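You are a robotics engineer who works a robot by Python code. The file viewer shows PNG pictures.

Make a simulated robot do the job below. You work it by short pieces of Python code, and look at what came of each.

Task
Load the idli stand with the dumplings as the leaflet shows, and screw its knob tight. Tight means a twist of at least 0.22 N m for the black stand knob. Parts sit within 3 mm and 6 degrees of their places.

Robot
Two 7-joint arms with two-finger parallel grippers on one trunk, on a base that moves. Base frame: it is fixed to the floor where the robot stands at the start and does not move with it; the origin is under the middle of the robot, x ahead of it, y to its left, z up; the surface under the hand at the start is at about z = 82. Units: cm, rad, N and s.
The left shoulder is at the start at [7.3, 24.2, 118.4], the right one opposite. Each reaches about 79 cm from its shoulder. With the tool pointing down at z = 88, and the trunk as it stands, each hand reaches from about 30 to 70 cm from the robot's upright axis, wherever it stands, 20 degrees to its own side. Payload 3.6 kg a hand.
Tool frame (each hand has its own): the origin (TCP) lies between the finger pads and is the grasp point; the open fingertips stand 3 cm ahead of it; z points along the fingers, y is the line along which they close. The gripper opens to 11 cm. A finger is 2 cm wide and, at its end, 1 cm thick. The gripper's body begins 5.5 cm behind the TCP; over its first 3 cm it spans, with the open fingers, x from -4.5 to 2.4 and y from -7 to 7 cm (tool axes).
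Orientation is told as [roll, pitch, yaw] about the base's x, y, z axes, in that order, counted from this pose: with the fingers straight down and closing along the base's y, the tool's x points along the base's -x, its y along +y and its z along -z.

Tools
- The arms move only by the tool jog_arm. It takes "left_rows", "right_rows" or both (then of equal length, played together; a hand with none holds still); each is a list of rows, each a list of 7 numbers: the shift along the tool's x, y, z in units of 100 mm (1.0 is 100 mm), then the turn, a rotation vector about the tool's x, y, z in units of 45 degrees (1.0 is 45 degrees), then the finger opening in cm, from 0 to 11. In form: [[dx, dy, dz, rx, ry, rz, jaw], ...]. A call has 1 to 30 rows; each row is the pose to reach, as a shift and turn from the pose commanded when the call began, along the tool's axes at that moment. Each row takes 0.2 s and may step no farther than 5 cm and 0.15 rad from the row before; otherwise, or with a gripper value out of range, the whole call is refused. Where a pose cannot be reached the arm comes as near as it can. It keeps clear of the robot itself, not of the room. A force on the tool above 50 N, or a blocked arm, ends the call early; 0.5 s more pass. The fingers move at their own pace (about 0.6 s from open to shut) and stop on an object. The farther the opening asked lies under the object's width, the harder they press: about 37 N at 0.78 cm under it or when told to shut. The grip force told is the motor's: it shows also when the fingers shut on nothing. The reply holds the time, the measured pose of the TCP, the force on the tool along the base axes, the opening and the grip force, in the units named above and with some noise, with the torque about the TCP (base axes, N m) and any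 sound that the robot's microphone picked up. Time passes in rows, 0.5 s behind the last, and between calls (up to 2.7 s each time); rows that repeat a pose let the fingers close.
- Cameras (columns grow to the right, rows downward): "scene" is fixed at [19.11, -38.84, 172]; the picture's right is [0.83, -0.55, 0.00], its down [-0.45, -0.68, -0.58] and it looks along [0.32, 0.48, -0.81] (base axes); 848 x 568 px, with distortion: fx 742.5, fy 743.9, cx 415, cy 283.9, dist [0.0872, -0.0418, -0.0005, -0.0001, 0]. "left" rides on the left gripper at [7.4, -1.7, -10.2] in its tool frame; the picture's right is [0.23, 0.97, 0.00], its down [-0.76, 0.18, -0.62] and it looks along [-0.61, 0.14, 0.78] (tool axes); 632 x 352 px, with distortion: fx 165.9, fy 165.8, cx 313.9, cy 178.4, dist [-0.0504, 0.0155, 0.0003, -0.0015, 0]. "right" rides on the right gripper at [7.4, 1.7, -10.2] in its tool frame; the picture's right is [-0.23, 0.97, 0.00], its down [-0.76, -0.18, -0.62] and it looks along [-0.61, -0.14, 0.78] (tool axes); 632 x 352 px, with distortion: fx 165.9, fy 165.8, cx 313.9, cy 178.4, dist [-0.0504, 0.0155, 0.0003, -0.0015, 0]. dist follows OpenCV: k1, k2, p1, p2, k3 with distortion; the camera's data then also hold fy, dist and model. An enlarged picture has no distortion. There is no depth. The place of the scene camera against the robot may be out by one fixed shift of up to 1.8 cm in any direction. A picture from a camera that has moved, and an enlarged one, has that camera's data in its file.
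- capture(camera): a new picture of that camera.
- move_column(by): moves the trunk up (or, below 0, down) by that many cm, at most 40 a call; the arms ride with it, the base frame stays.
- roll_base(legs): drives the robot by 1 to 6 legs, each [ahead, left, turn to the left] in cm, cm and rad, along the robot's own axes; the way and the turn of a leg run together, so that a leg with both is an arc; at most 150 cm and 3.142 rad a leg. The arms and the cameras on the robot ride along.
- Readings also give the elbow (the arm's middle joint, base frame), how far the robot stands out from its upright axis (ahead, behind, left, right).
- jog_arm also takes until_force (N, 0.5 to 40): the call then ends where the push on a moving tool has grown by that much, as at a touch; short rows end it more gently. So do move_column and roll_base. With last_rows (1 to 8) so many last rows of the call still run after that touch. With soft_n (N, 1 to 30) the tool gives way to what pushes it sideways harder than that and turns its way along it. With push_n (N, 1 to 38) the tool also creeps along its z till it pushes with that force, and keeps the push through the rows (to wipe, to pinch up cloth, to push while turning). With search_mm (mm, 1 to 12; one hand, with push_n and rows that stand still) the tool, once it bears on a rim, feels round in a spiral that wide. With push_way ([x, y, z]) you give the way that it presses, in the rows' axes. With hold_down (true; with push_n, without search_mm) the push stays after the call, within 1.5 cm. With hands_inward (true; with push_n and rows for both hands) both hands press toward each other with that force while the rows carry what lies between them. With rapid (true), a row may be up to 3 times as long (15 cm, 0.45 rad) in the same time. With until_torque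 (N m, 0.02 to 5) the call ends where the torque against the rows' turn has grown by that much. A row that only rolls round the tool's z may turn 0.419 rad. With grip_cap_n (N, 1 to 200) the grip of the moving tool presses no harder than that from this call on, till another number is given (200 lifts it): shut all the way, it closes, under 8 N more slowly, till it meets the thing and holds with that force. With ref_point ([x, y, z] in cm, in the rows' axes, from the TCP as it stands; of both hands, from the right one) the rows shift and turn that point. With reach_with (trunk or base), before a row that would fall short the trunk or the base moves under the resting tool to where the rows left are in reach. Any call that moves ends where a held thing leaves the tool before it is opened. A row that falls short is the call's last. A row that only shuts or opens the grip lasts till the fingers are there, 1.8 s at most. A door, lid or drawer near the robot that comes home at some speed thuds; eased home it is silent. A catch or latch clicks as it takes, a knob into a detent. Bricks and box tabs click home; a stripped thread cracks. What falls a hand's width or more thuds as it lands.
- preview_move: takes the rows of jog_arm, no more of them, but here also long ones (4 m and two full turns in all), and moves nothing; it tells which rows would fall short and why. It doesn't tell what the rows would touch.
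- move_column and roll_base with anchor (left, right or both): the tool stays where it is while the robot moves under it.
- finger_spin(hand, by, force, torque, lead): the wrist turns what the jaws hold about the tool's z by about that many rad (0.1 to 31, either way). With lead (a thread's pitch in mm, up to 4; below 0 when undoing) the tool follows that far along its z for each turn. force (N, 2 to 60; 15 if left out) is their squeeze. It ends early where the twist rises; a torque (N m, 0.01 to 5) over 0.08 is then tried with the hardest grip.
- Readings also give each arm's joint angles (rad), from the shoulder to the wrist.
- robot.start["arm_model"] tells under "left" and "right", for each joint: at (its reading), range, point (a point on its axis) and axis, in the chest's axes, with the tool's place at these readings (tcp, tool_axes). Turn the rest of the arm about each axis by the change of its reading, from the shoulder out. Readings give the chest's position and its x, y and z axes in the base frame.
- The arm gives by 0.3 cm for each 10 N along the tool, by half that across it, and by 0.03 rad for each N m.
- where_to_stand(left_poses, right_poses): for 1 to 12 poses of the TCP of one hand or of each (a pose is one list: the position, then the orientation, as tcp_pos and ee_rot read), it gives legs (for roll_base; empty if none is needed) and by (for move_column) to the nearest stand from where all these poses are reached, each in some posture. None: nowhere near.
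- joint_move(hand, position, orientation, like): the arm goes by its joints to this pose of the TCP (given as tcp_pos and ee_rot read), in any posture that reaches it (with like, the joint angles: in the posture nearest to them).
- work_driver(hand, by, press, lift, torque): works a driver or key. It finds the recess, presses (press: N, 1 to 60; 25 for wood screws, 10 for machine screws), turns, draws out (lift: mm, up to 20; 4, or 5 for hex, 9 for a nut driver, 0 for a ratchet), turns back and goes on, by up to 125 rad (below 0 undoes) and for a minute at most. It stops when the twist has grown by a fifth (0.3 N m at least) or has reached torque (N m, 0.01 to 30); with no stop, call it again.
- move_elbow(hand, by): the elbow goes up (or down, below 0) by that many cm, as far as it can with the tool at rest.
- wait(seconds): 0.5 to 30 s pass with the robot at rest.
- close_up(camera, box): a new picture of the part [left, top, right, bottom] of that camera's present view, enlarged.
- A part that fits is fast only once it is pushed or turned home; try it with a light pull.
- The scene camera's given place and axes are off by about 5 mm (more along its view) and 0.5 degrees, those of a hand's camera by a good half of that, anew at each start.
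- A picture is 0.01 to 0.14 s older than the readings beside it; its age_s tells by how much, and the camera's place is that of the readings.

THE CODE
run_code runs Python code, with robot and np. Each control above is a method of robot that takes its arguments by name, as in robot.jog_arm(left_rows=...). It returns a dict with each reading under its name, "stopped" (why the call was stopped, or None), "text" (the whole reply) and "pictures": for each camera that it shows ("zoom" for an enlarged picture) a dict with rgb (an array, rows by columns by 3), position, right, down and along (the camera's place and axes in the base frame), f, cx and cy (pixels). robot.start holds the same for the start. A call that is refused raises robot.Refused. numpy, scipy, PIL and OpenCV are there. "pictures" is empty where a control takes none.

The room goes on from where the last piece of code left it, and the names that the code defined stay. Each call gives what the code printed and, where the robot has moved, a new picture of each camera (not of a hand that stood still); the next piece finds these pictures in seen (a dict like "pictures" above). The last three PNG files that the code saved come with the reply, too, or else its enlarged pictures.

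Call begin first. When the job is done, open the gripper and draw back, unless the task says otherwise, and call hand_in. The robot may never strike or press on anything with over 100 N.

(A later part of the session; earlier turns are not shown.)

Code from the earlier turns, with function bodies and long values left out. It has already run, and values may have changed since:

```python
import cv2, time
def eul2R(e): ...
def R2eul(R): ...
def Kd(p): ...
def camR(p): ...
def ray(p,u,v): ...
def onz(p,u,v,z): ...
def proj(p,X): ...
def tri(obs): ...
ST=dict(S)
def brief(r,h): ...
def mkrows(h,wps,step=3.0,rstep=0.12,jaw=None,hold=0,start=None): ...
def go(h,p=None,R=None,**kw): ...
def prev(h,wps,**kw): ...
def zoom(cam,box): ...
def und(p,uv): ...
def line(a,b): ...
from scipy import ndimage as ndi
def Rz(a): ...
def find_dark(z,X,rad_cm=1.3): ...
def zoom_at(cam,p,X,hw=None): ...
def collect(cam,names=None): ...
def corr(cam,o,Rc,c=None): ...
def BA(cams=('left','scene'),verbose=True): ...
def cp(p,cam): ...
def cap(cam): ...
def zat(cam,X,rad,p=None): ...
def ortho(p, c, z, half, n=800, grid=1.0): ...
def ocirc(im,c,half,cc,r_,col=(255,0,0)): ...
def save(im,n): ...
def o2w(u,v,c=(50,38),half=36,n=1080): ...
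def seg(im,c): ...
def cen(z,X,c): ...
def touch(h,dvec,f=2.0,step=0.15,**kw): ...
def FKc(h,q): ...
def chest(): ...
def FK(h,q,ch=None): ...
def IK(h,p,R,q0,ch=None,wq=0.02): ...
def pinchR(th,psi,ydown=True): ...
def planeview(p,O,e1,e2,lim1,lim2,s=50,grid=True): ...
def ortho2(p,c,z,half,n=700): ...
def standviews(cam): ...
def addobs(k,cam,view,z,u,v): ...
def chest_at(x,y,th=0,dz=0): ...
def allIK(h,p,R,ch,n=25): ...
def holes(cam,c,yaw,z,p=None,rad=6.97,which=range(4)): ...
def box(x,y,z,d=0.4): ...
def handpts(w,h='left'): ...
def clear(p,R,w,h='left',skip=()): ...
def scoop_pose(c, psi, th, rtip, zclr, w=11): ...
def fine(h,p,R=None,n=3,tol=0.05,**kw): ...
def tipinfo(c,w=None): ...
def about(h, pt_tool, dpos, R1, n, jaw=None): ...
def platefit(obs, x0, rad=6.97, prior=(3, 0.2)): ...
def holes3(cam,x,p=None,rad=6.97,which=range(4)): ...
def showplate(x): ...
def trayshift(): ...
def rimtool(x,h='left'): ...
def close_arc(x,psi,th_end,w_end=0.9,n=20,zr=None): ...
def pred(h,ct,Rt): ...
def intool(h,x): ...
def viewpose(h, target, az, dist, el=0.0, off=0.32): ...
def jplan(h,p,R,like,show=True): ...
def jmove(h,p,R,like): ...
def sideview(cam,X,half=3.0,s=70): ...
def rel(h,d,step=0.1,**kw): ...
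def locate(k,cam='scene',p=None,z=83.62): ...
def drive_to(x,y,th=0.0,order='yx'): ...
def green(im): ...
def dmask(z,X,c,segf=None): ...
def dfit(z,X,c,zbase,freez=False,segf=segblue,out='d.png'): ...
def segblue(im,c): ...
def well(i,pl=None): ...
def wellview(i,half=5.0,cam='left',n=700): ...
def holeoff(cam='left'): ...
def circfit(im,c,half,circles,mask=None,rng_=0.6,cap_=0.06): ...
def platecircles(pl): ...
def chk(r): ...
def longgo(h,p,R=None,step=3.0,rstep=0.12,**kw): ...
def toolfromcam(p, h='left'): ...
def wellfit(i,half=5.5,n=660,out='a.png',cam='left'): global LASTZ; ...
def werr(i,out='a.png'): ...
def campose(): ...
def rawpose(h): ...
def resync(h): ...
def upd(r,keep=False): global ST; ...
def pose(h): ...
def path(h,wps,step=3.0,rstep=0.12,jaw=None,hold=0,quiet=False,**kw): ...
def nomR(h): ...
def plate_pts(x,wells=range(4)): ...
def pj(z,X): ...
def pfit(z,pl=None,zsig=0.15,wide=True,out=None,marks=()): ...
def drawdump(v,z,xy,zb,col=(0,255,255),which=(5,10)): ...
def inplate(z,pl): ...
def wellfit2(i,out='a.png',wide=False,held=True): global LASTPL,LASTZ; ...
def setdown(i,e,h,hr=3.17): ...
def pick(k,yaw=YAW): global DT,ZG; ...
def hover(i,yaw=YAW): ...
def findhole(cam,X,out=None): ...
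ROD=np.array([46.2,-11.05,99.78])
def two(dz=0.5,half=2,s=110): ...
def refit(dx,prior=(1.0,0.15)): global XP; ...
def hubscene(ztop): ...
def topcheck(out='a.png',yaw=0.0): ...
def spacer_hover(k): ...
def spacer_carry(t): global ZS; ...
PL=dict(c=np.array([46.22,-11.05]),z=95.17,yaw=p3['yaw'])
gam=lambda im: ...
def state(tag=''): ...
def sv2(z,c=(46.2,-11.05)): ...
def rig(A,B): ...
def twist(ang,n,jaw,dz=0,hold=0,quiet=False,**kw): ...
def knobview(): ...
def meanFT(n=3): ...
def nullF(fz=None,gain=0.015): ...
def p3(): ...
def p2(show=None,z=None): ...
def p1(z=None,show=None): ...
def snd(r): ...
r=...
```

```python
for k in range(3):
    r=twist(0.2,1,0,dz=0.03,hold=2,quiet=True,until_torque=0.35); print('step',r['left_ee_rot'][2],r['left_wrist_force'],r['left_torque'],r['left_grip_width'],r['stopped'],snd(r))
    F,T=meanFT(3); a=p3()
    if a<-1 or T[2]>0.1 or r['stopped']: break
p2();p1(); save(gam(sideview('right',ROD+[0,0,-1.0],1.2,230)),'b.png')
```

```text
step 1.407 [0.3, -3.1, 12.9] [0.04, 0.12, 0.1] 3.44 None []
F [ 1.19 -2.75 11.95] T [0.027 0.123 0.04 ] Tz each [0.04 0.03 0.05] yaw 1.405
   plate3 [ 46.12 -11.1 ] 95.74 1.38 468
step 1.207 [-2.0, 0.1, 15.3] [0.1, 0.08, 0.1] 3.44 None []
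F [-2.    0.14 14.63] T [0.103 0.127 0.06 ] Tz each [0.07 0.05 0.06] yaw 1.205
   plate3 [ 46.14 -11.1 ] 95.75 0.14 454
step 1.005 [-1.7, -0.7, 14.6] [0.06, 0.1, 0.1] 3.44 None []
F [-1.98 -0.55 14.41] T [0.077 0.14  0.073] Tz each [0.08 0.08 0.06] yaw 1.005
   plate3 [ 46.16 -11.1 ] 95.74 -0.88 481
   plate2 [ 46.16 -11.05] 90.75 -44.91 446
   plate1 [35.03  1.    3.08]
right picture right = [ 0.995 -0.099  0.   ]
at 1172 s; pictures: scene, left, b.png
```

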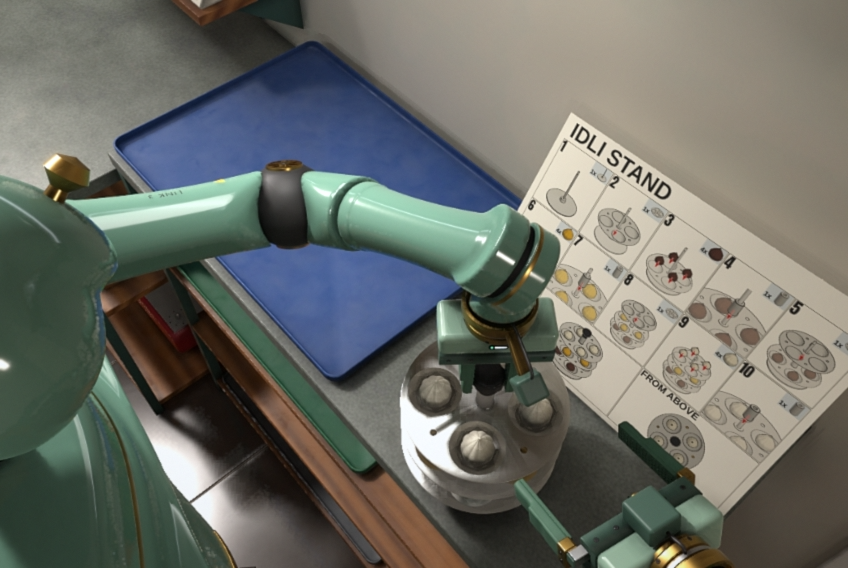

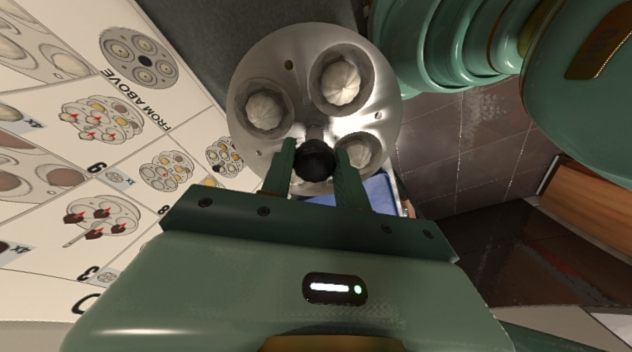

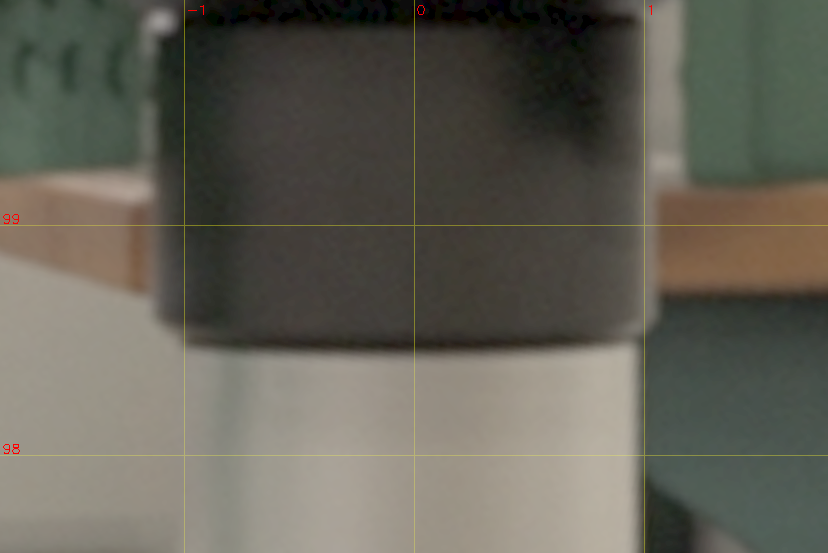

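```python
nullF(fz=0)
r=twist(0,4,5.4)
r=twist(-np.radians(300),22,5.4,hold=2)
print(ST['left_joint angles'],ST['left_elbow'])
p3();p2();p1()
save(knobview(0.62),'a.png'); save(gam(sideview('right',ROD+[0,0,-1.0],1.2,230)),'b.png')
```

```text
F [-2.04 -0.06 14.35] T [0.06 0.09 0.08] Tz each [0.08 0.08] yaw 1.005
F [-0.28 -2.58  4.91] T [-0.02   0.05   0.055] Tz each [0.06 0.05] yaw 1.005
t 1176.5 left pos [46.17, -11.0, 101.87] rot [-0.008, 0.003, 1.005] F [0.5, 0.0, -0.1] T [0.0, 0.02, -0.01] w 5.44 gf 0.1 stop None
   >> ["left joints allow a turn about the tool's z of: [0.349, -6.283]"]
t 1181.5 left pos [46.32, -10.98, 101.79] rot [0.0, -0.008, -0.042] F [-0.9, 0.4, -0.2] T [0.0, 0.01, 0.01] w 5.44 gf 0.1 stop None
   >> ["left joints allow a turn about the tool's z of: [5.411, -1.745]"]
[2.213, 0.023, -2.079, 1.529, 2.508, -1.367, 1.614] [35.81, 13.92, 130.96]
   plate3 [ 46.19 -11.08] 95.72 -0.93 476
   plate2 [ 46.11 -10.99] 90.75 -44.92 481
   plate1 [35.47  0.9   3.08]
yaw -0.043 pc [ 46.39  -10.78  101.797]
right picture right = [ 0.995 -0.097  0.   ]
at 1182 s; pictures: scene, left, a.png, b.png
```

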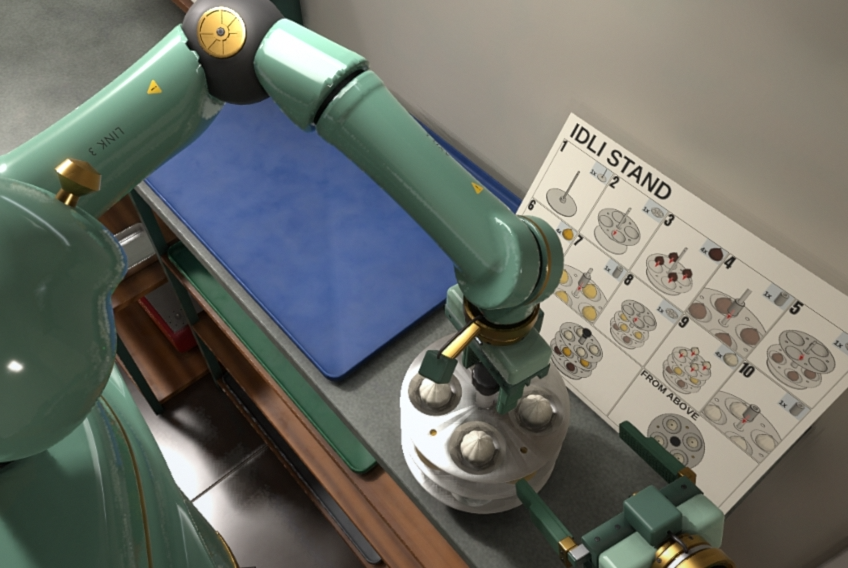

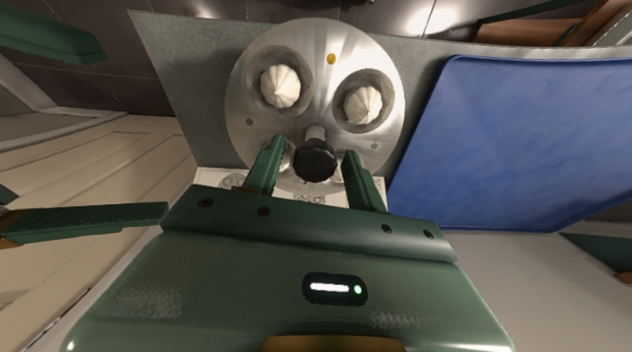

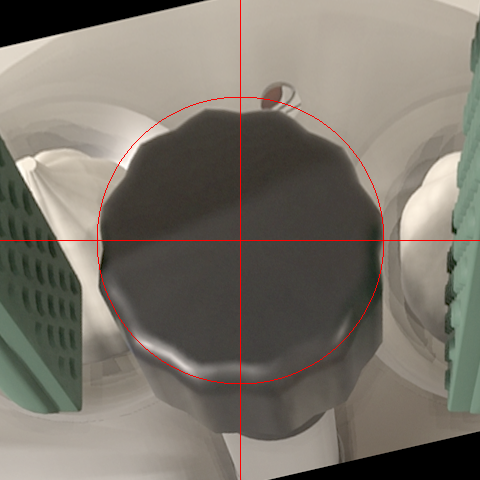

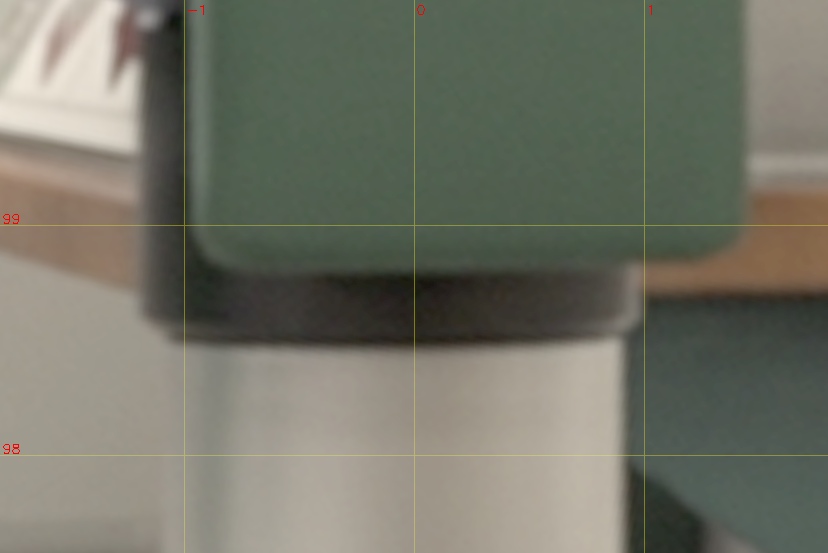

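```python
r=rel('left',[0.0,0.03,0.4],step=0.15,hold=1,until_force=4)
r=twist(0.035,1,5.4,hold=1)
r=go('left',None,None,jaw=0,hold=7,grip_cap_n=25)
r=twist(0,7,0,push_n=17)
nullF(fz=17)
r=twist(-0.2,24,0,dz=-0.004,hold=2,quiet=True); print(r['left_ee_rot'][2],r['left_mean force'],r['left_torque'],r['stopped'])
meanFT(3); p3();p2(); save(p1(),'a.png')
```

```text
t 1182.5 left pos [46.3, -10.9, 102.2] rot [0.003, -0.007, -0.045] F [0.2, 0.1, -0.9] T [-0.02, 0.03, 0.0] w 5.44 gf 0.1 stop None
   >> ["left joints allow a turn about the tool's z of: [5.585, -1.745]"]
t 1183.4 left pos [46.27, -10.81, 102.25] rot [0.001, -0.005, -0.082] F [-0.9, 0.1, 0.9] T [-0.04, 0.02, 0.05] w 5.44 gf 0.1 stop None
   >> ["left joints allow a turn about the tool's z of: [5.411, -1.745]"]
t 1185.7 left pos [46.22, -10.86, 102.25] rot [0.001, -0.003, -0.08] F [-3.2, -1.7, 0.4] T [-0.02, 0.03, 0.06] w 3.44 gf 21.7 stop None
   >> ["left joints allow a turn about the tool's z of: [5.411, -1.745]"]
t 1187.3 left pos [46.22, -10.85, 102.25] rot [0.0, -0.005, -0.08] F [-2.9, 0.1, 17.3] T [-0.01, 0.1, -0.04] w 3.44 gf 21.5 stop None
   >> ["left joints allow a turn about the tool's z of: [5.411, -1.745]"]
F [-2.5   0.05 16.87] T [ 0.025  0.055 -0.005] Tz each [-0.01  0.  ] yaw -0.08
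F [ 0.82 -0.13 16.9 ] T [0.09  0.    0.005] Tz each [0.01 0.  ] yaw -0.08
0.117 [0.08, -2.35, 14.76] [0.07, 0.04, -0.1] None
F [ 0.16 -2.61 14.51] T [ 0.097  0.03  -0.03 ] Tz each [-0.02 -0.02 -0.05] yaw 0.117
   plate3 [ 46.19 -11.07] 95.72 6.08 479
   plate2 [ 46.17 -11.01] 90.74 -41.0 483
   plate1 [36.95  1.5   3.08]
at 1197 s; pictures: scene, left, a.png
```

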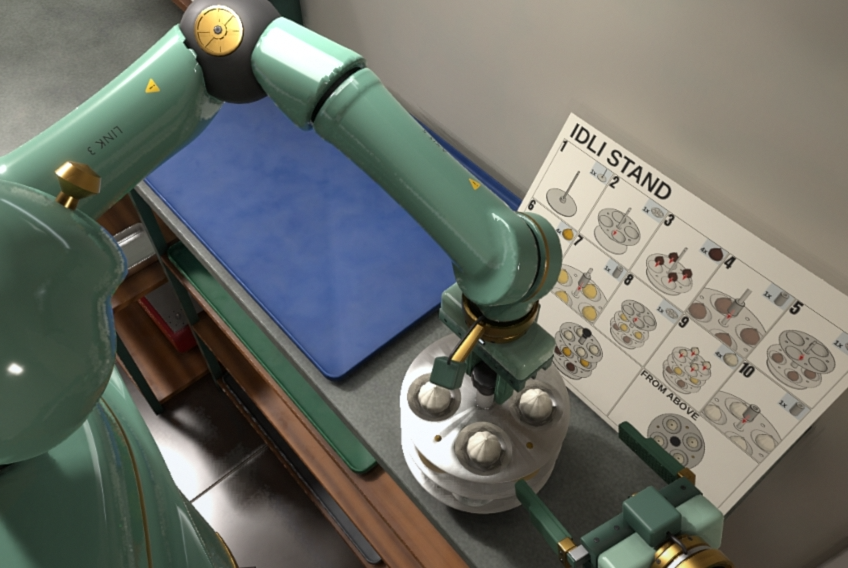

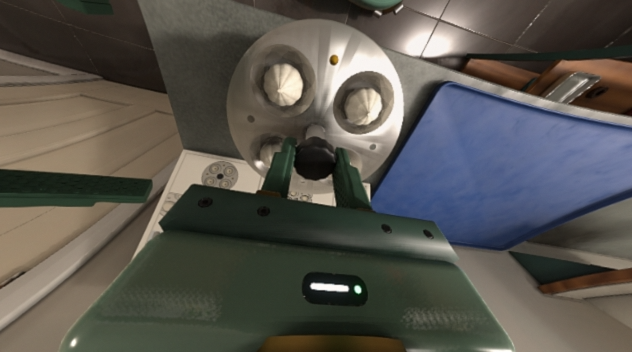

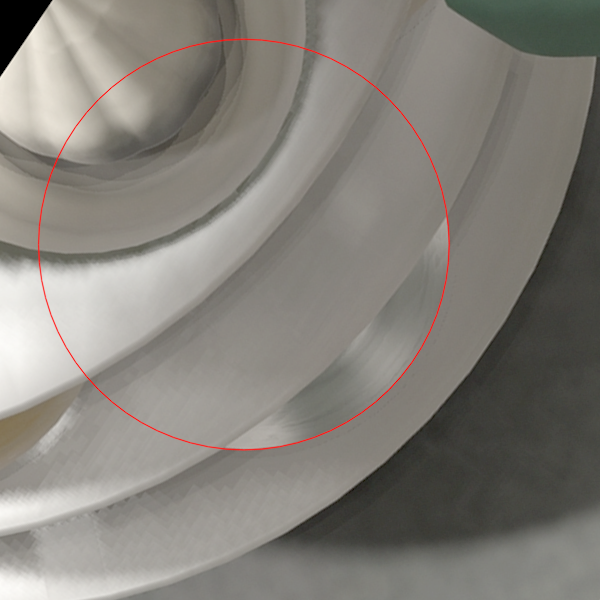

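```python
for st in (0.4,0.25,0.25,0.25,0.25):
    r=twist(st,1,0,dz=0.02,hold=2,quiet=True,until_torque=0.4); print('step',r['left_ee_rot'][2],r['left_wrist_force'],r['left_torque'],r['left_grip_width'],r['stopped'],snd(r))
    F,T=meanFT(3); a=p3()
    if a<-1 or T[2]>0.14 or r['stopped']: break
p2();p1(); save(gam(sideview('right',ROD+[0,0,-1.0],1.2,230)),'b.png')
```

```text
step -0.276 [-0.4, -2.0, 13.4] [-0.14, 0.03, 0.1] 3.44 None []
F [ 0.13 -1.83 13.71] T [-0.113  0.02   0.083] Tz each [0.1  0.08 0.07] yaw -0.278
   plate3 [ 46.19 -11.07] 95.72 4.94 546
step -0.523 [-0.3, -2.6, 17.3] [-0.12, 0.09, 0.12] 3.44 None []
F [-0.34 -2.62 16.56] T [-0.107  0.053  0.127] Tz each [0.14 0.11 0.13] yaw -0.522
   plate3 [ 46.19 -11.07] 95.72 3.91 579
step -0.769 [-1.4, -3.7, 11.6] [-0.09, 0.06, 0.45] 3.43 None []
F [-1.53 -3.13 11.24] T [-0.083  0.043  0.383] Tz each [0.42 0.38 0.35] yaw -0.769
   plate3 [ 46.19 -11.02] 95.72 3.42 560
   plate2 [ 46.17 -10.95] 90.74 -42.71 488
   plate1 [40.93  0.4   3.04]
right picture right = [ 0.995 -0.098  0.   ]
at 1205 s; pictures: scene, left, b.png
```

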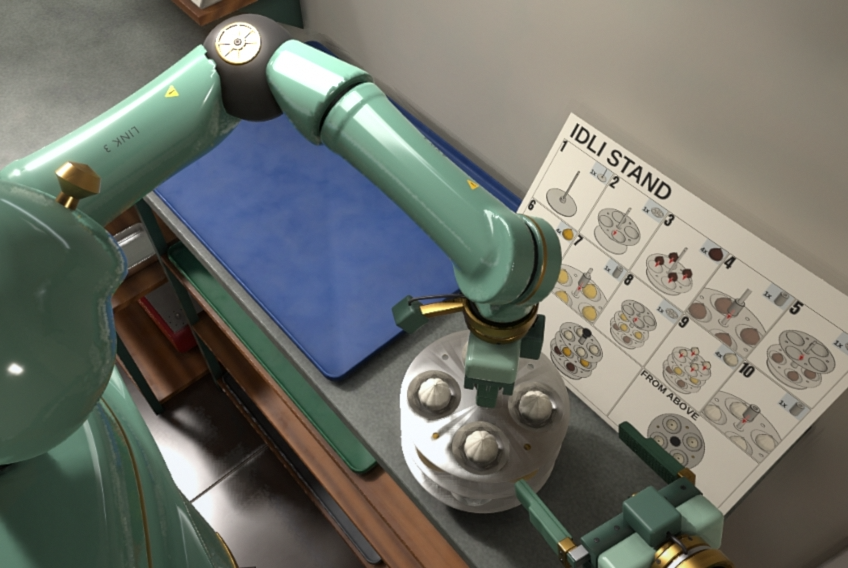

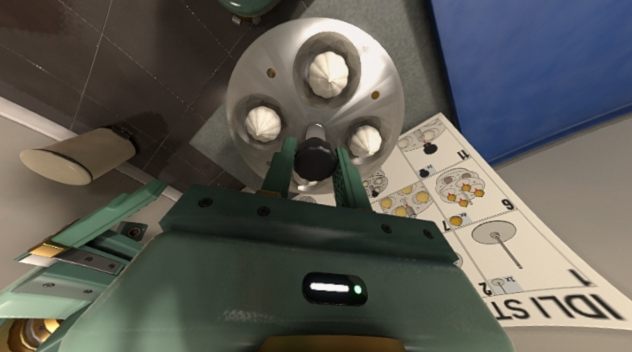

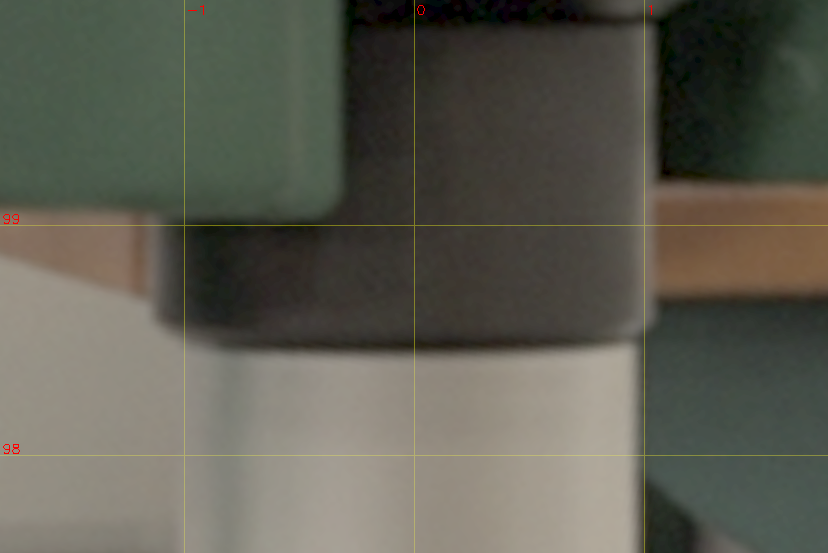

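```python
F,T=meanFT(2); print(snd(ST))
nullF(fz=3)
r=twist(0,4,6.0); print(snd(r))
kv0=knobview(0.85)
r=rel('left',[0,0,7],step=0.7,hold=1,until_force=4); print(snd(r))
p3();p2();p1()
save(gam(sideview('right',ROD+[0,0,-1.0],3.5,90)),'b.png'); save(kv0,'a.png')
```

```text
F [-1.31 -3.12 11.66] T [-0.08   0.045  0.31 ] Tz each [0.32 0.3 ] yaw -0.769
[]
F [-1.4  -2.84 11.47] T [-0.06  0.03  0.3 ] Tz each [0.31 0.29] yaw -0.772
F [-0.08 -2.38  4.76] T [-0.075  0.03   0.29 ] Tz each [0.32 0.26] yaw -0.772
t 1210.3 left pos [46.34, -11.0, 102.15] rot [-0.002, -0.008, -0.772] F [0.5, -0.4, -0.2] T [0.02, -0.01, 0.0] w 6.05 gf 0.1 stop None
   >> ["left joints allow a turn about the tool's z of: [4.712, -2.443]"]
[]
yaw -0.772 pc [ 46.361 -10.963 101.806]
t 1213.5 left pos [46.23, -11.03, 108.83] rot [0.007, -0.007, -0.78] F [0.3, -0.1, -0.4] T [-0.05, -0.01, -0.01] w 6.05 gf 0.0 stop None
   >> ["left joints allow a turn about the tool's z of: [4.887, -2.269]"]
[]
   plate3 [ 46.18 -11.02] 95.73 3.41 605
   plate2 [ 46.19 -10.89] 90.7 -42.99 501
   plate1 [42.81  0.2   3.04]
right picture right = [ 0.995 -0.096  0.   ]
at 1214 s; pictures: scene, left, b.png, a.png
```

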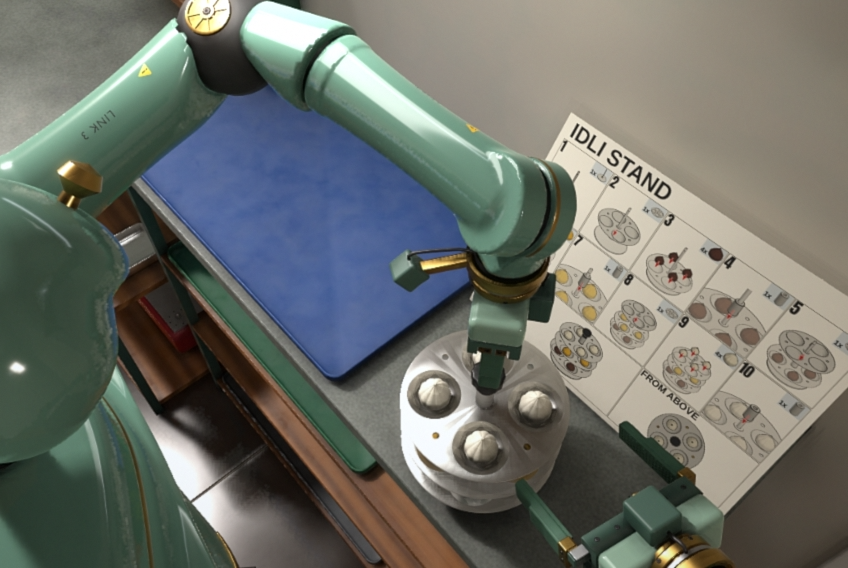

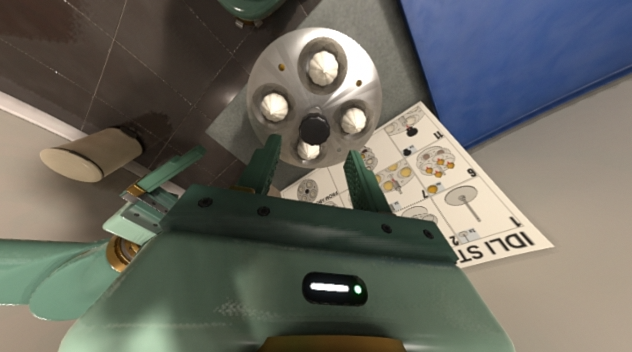

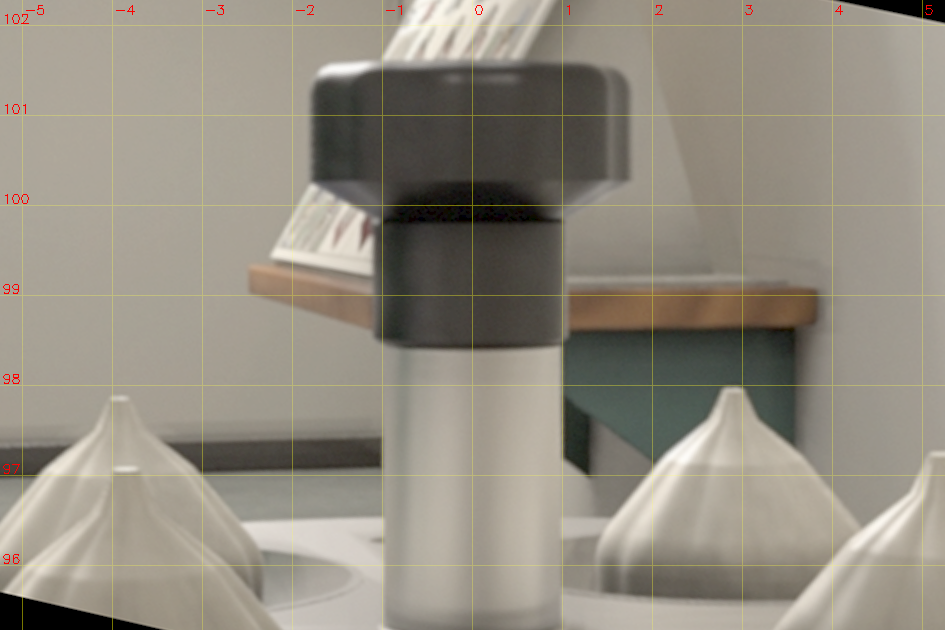

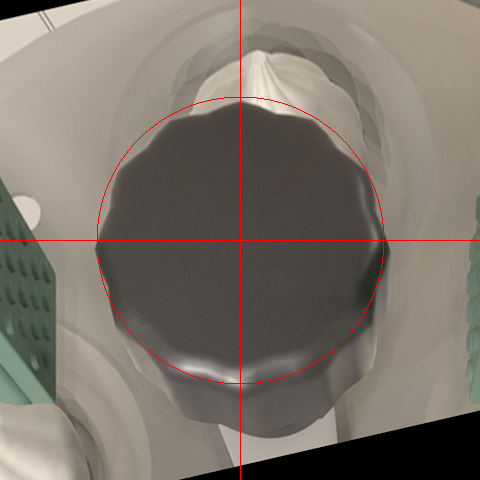

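```python
def knobang(im):
    g=cv2.GaussianBlur(im,(0,0),1.0).astype(float).mean(2); a=np.radians(np.arange(-62,62.1,1.0)); rr=np.arange(112,165,0.25)
    c=np.array([242.,250.])
    for it in range(3):
        P_=ndi.map_coordinates(g,[c[1]-rr[None]*np.cos(a)[:,None],c[0]+rr[None]*np.sin(a)[:,None]],order=1)
        d=np.diff(ndi.gaussian_filter1d(P_,3,axis=1),axis=1); r_=rr[d.argmax(1)]
        w=np.ones(len(a))
        A=np.stack([np.ones_like(a),np.sin(a),np.cos(a),np.cos(12*a),np.sin(12*a)],1)
        for k in range(5):
            x=np.linalg.lstsq(A*w[:,None],r_*w,rcond=None)[0]; e=r_-A@x; w=1/np.sqrt(1+(e/1.0)**2)
        if it<2: c=c+np.array([x[1],-(x[0]+x[2]-143)])*0.8
    ph=np.degrees(np.arctan2(x[4],x[3]))/12
    return round(ph,2),round(np.hypot(x[3],x[4]),2),round(np.median(abs(e)),2)
print(knobang(kv0))
r=go('left',[46.27,-10.96,102.2],eul2R([0,0,-0.772+np.radians(15)]),step=0.6,hold=2,until_force=4)
kv1=knobview(0.85); print(knobang(kv1)); save(np.hstack([kv0,kv1]),'a.png')
```

```text
(np.float64(-0.11), np.float64(3.2), np.float64(0.37))
t 1216.8 left pos [46.19, -10.93, 101.98] rot [0.006, 0.005, -0.514] F [1.0, -0.4, 0.8] T [-0.03, 0.04, 0.01] w 6.05 gf 0.1 stop None
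   >> ["left joints allow a turn about the tool's z of: [5.061, -2.094]"]
yaw -0.514 pc [ 46.313 -10.96  101.956]
(np.float64(14.54), np.float64(3.28), np.float64(0.31))
at 1217 s; pictures: scene, left, a.png
```

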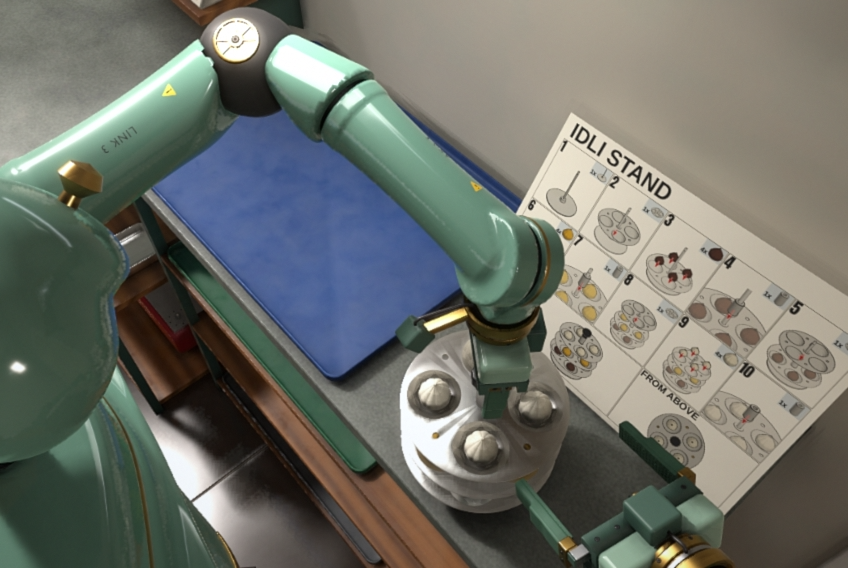

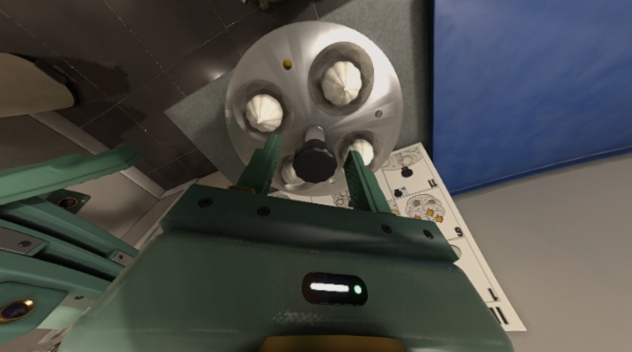

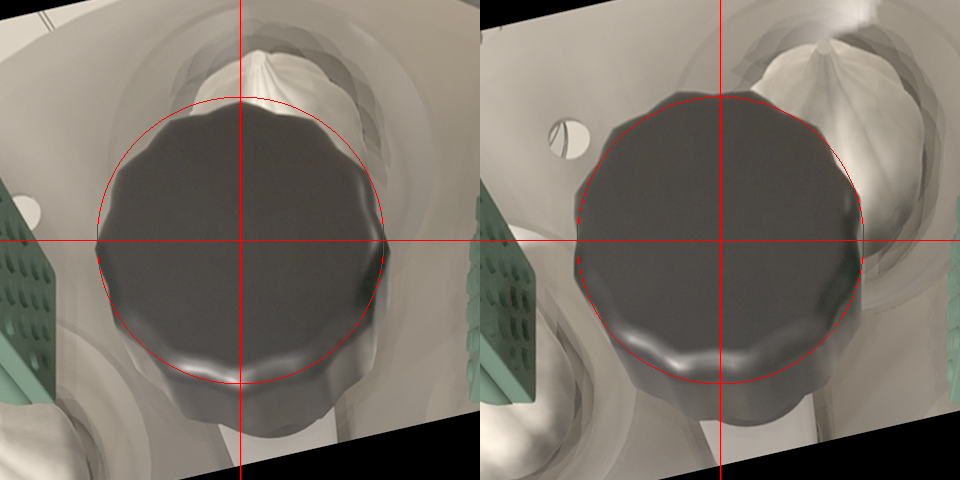

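```python
R=pose('left')[1]
r=rel('left',0.06*R[:,1]-0.08*R[:,0]+np.array([0,0,0.15]),step=0.1,hold=1,until_force=4)
r=go('left',None,None,jaw=0,hold=7,grip_cap_n=25)
r=twist(0,7,0,push_n=15)
nullF(fz=15)
def kang():
    z=zat('left',[46.3,-11.0,101.5],3.0); im=knobview(0.8); k=knobang(im); w=k[0]-np.degrees(ST['left_ee_rot'][2]); print('   knob',k,'world',round(w%30,2)); return im
ims=[kang()]
for k in range(5):
    r=twist(0.012,1,0,hold=2,quiet=True); print('step',r['left_ee_rot'][2],r['left_wrist_force'],r['left_torque'],r['left_grip_width'],r['stopped'],snd(r))
    F,T=meanFT(2); ims.append(kang())
    if T[2]>0.28 or r['stopped']: break
p3()
save(np.hstack([ims[0],ims[-1]]),'a.png')
```

```text
t 1217.6 left pos [46.4, -11.0, 102.16] rot [0.004, 0.003, -0.514] F [-0.3, 0.6, -0.1] T [0.02, 0.01, 0.03] w 6.05 gf 0.1 stop None
   >> ["left joints allow a turn about the tool's z of: [5.061, -2.094]"]
t 1220.4 left pos [46.35, -10.98, 102.19] rot [0.003, -0.001, -0.514] F [-1.4, 0.1, 1.5] T [0.04, 0.04, -0.01] w 3.43 gf 22.1 stop None
   >> ["left joints allow a turn about the tool's z of: [5.061, -2.094]"]
t 1222.0 left pos [46.35, -10.98, 102.18] rot [0.003, -0.004, -0.514] F [-1.5, 2.3, 15.6] T [0.07, 0.03, 0.02] w 3.43 gf 21.5 stop None
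   >> ["left joints allow a turn about the tool's z of: [5.061, -2.094]"]
F [-1.21  1.82 14.9 ] T [ 0.07   0.015 -0.01 ] Tz each [ 0.   -0.02] yaw -0.514
F [ 1.05  0.26 14.42] T [ 0.035 -0.025 -0.035] Tz each [-0.03 -0.04] yaw -0.514
yaw -0.515 pc [ 46.451 -10.845 101.978]
   knob (np.float64(14.45), np.float64(3.2), np.float64(0.51)) world 13.9
step -0.516 [1.0, -0.7, 12.8] [-0.01, 0.02, 0.17] 3.43 None []
F [ 0.07  0.3  12.14] T [-0.005  0.015  0.18 ] Tz each [0.19 0.17] yaw -0.517
yaw -0.517 pc [ 46.438 -10.855 102.009]
   knob (np.float64(14.44), np.float64(3.21), np.float64(0.42)) world 14.06
step -0.524 [-0.8, 0.3, 14.1] [0.0, 0.0, 0.34] 3.43 None []
F [ 0.02  0.1  14.46] T [ 0.03  -0.03   0.355] Tz each [0.36 0.35] yaw -0.524
yaw -0.524 pc [ 46.416 -10.762 102.062]
   knob (np.float64(14.04), np.float64(3.26), np.float64(0.44)) world 14.06
   plate3 [ 46.19 -11.03] 95.73 3.26 576
at 1228 s; pictures: scene, left, a.png
```

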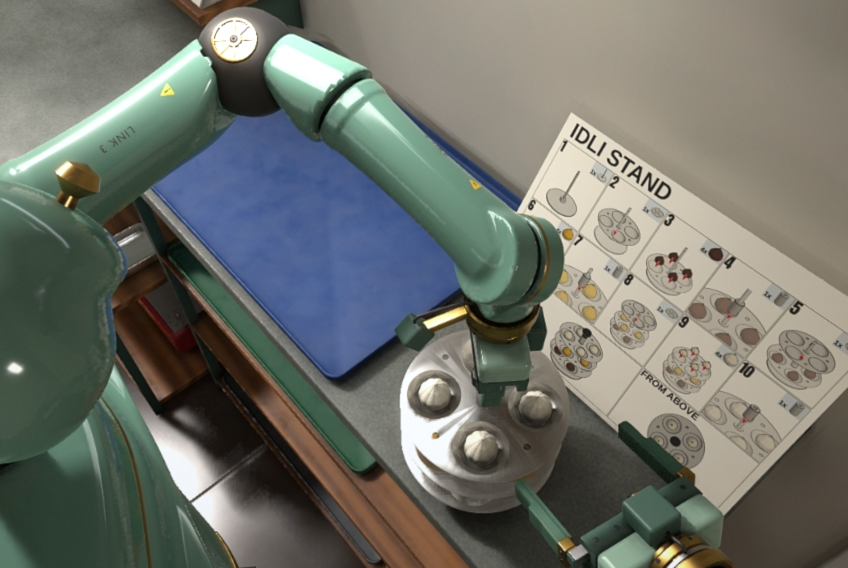

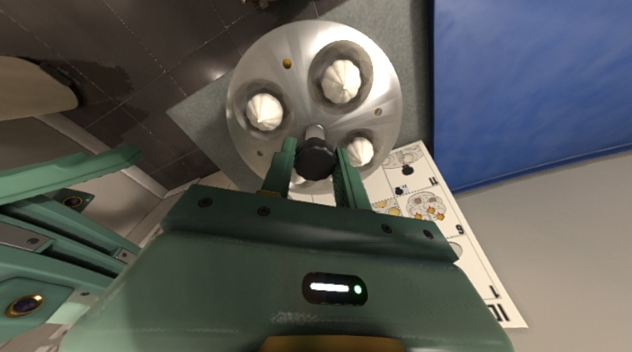

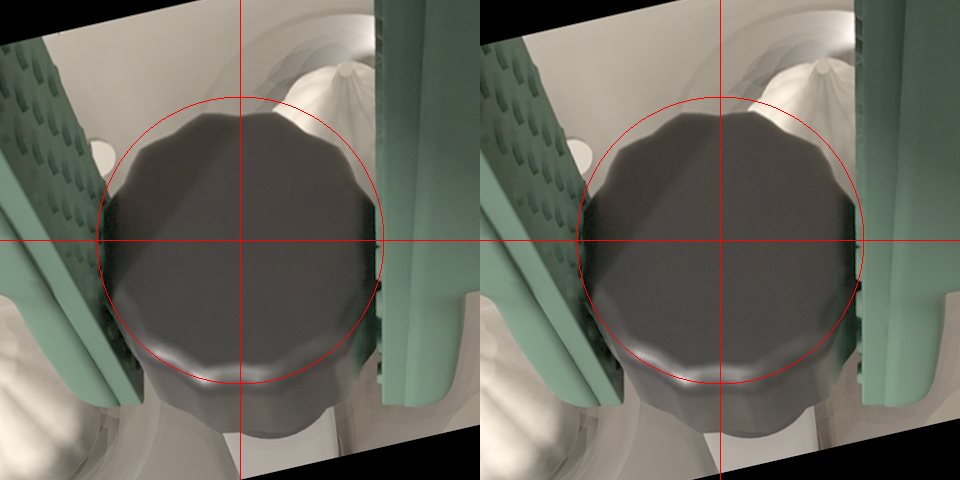

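```python
nullF(fz=3)
r=twist(0,4,6.0); print(snd(r))
im=kang()
r=rel('left',[0,0,8],step=0.8,hold=1,until_force=4)
PL['c']=np.array([46.32,-10.88]); PL['yaw']=np.radians(3.3)
topcheck('a.png')
```

```text
F [ 0.21  0.63 14.04] T [0.01 0.01 0.3 ] Tz each [0.31 0.29] yaw -0.524
F [ 0.14 -0.75  5.29] T [-0.035 -0.015  0.26 ] Tz each [0.29 0.23] yaw -0.526
t 1233.3 left pos [46.36, -10.87, 102.12] rot [0.003, 0.003, -0.527] F [-0.6, 0.5, 0.5] T [0.0, 0.0, 0.0] w 6.06 gf 0.1 stop None
   >> ["left joints allow a turn about the tool's z of: [5.061, -2.094]"]
[]
yaw -0.526 pc [ 46.393 -10.746 102.168]
   knob (np.float64(13.91), np.float64(3.31), np.float64(0.44)) world 14.1
t 1237.0 left pos [46.23, -10.97, 109.91] rot [0.003, 0.003, -0.537] F [-0.1, 0.2, 0.3] T [-0.02, 0.03, -0.01] w 6.06 gf 0.1 stop None
   >> ["left joints allow a turn about the tool's z of: [5.061, -1.92]"]
{'c': array([ 46.249, -10.814]), 'z': np.float64(95.14702486155579), 'yaw': np.float64(0.05915192023118503)} 3.3891553793414113 578.6788689192251
at 1239 s; pictures: scene, left, a.png
```

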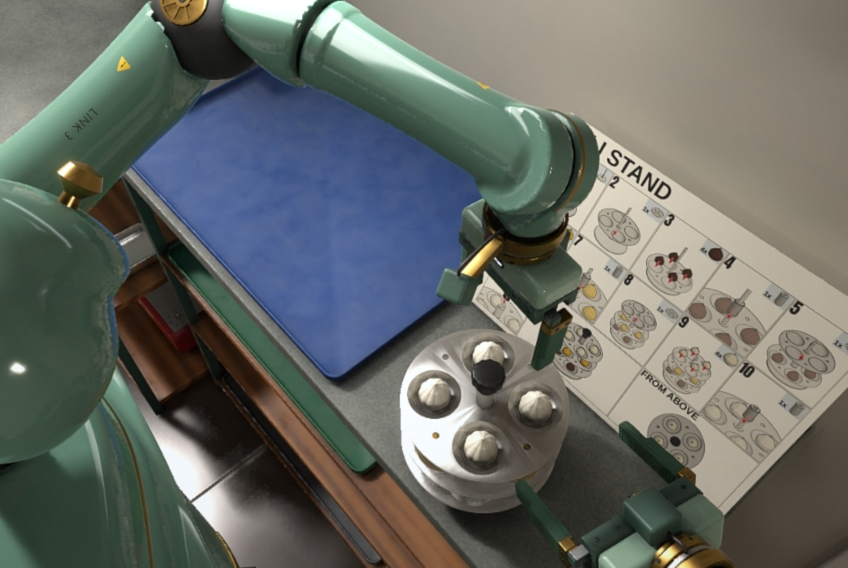

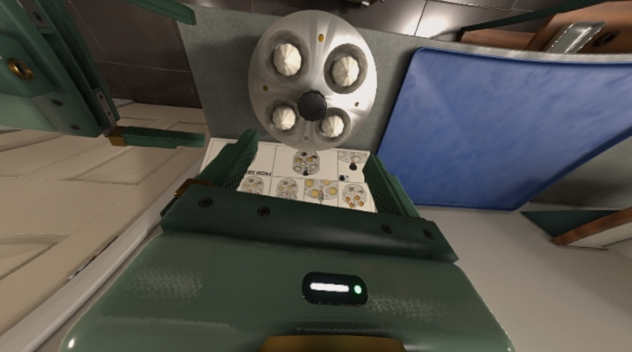

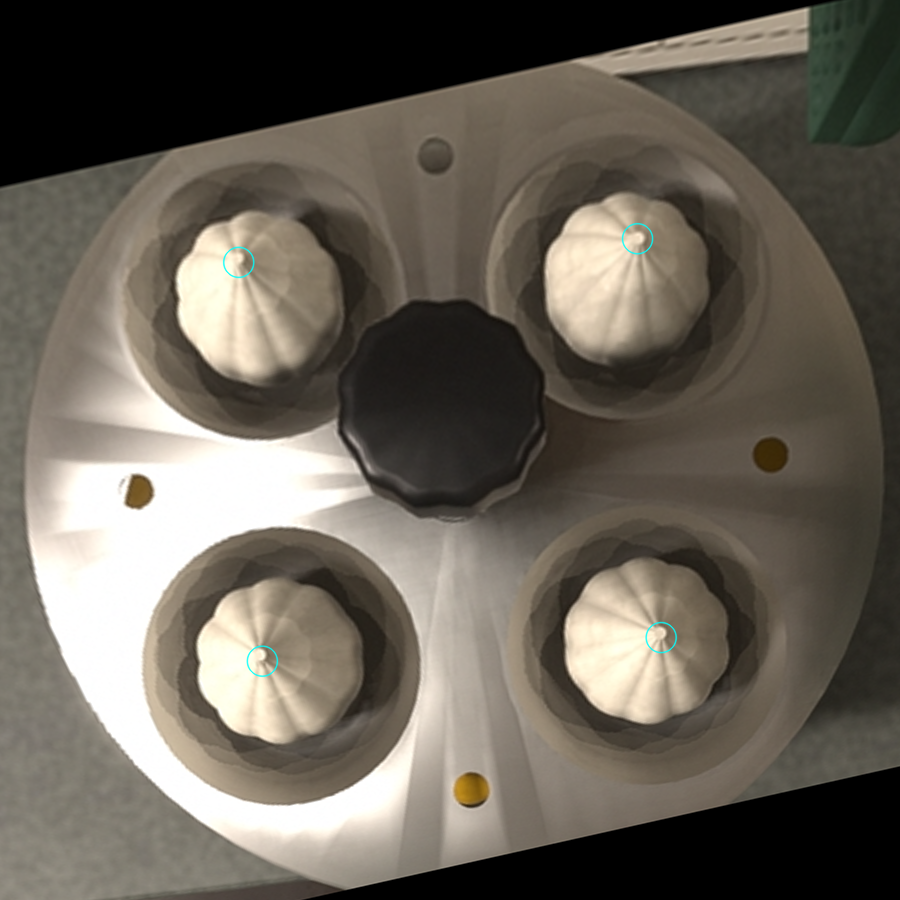

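```python
pq,Rq=viewpose('right',[46.3,-10.9,88.5],1.40,27,el=0.2); print(pq,R2eul(Rq),pq+Rq@np.array([7.4,1.7,-10.2]),pq+Rq@np.array([0,6,3]),pq+Rq@np.array([0,-6,3]))
prev('right',[(pq,Rq)])
```

```text
[ 45.611 -24.895  94.967] [-0.    -1.031  1.4  ] [ 41.802 -36.977  93.864] [ 40.136 -21.34   93.425] [ 51.961 -23.379  93.425]
every row is in reach
at 1239 s; pictures: scene
```

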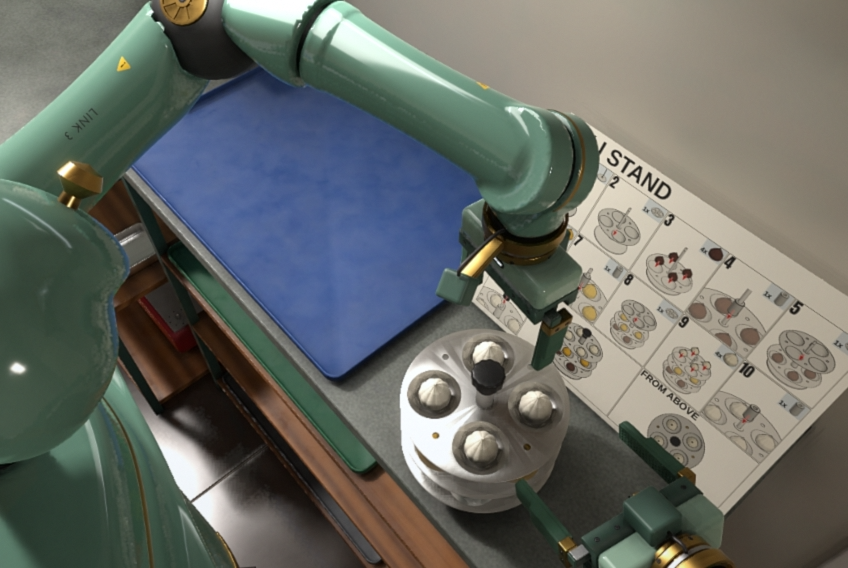

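```python
pq,Rq=viewpose('right',[46.3,-10.9,88.5],1.40,30,el=0.2)
chk(path('right',[([46,-29,102],Rq),(pq,Rq)],step=1.5,hold=2,until_force=4))
z=zat('right',[46.3,-10.9,89],10.5)
def tierfit(z):
    out=[]
    for zz,yw in ((86.05,1.0),(90.6,-43)):
        pl,sc,v=pfit(z,dict(c=np.array([46.25,-10.9]),z=zz,yaw=np.radians(yw)),zsig=0.15); print(pl['c'].round(2),round(pl['z'],2),round(np.degrees(pl['yaw']),2),round(sc))
        v=cv2.resize(v,None,fx=2,fy=2,interpolation=cv2.INTER_CUBIC); z2={**z,'f':z['f']*2,'cx':z['cx']*2+.5,'cy':z['cy']*2+.5}
        for i in range(4):
            u=pj(z2,np.array([np.r_[well(i,pl),pl['z']+2.31]]))[0]; cv2.circle(v,(int(u[0]),int(u[1])),7,(0,255,255),1)
        out.append(v[::-1,::-1])
    return out
o=tierfit(z); save(np.ascontiguousarray(o[0]),'a.png'); save(np.ascontiguousarray(o[1]),'b.png')
```

```text
t 1243.1 right pos [44.87, -27.75, 95.57] rot [0.006, -1.032, 1.394] F [-0.4, -0.3, 0.7] T [0.0, -0.01, 0.02] w 10.99 gf 0.0 stop None
   >> ["right joints allow a turn about the tool's z of: [1.396, -4.712]"]
[ 46.31 -11.06] 86.08 1.24 514
[ 46.21 -11.17] 90.66 -42.65 468
at 1243 s; pictures: scene, right, a.png, b.png
```

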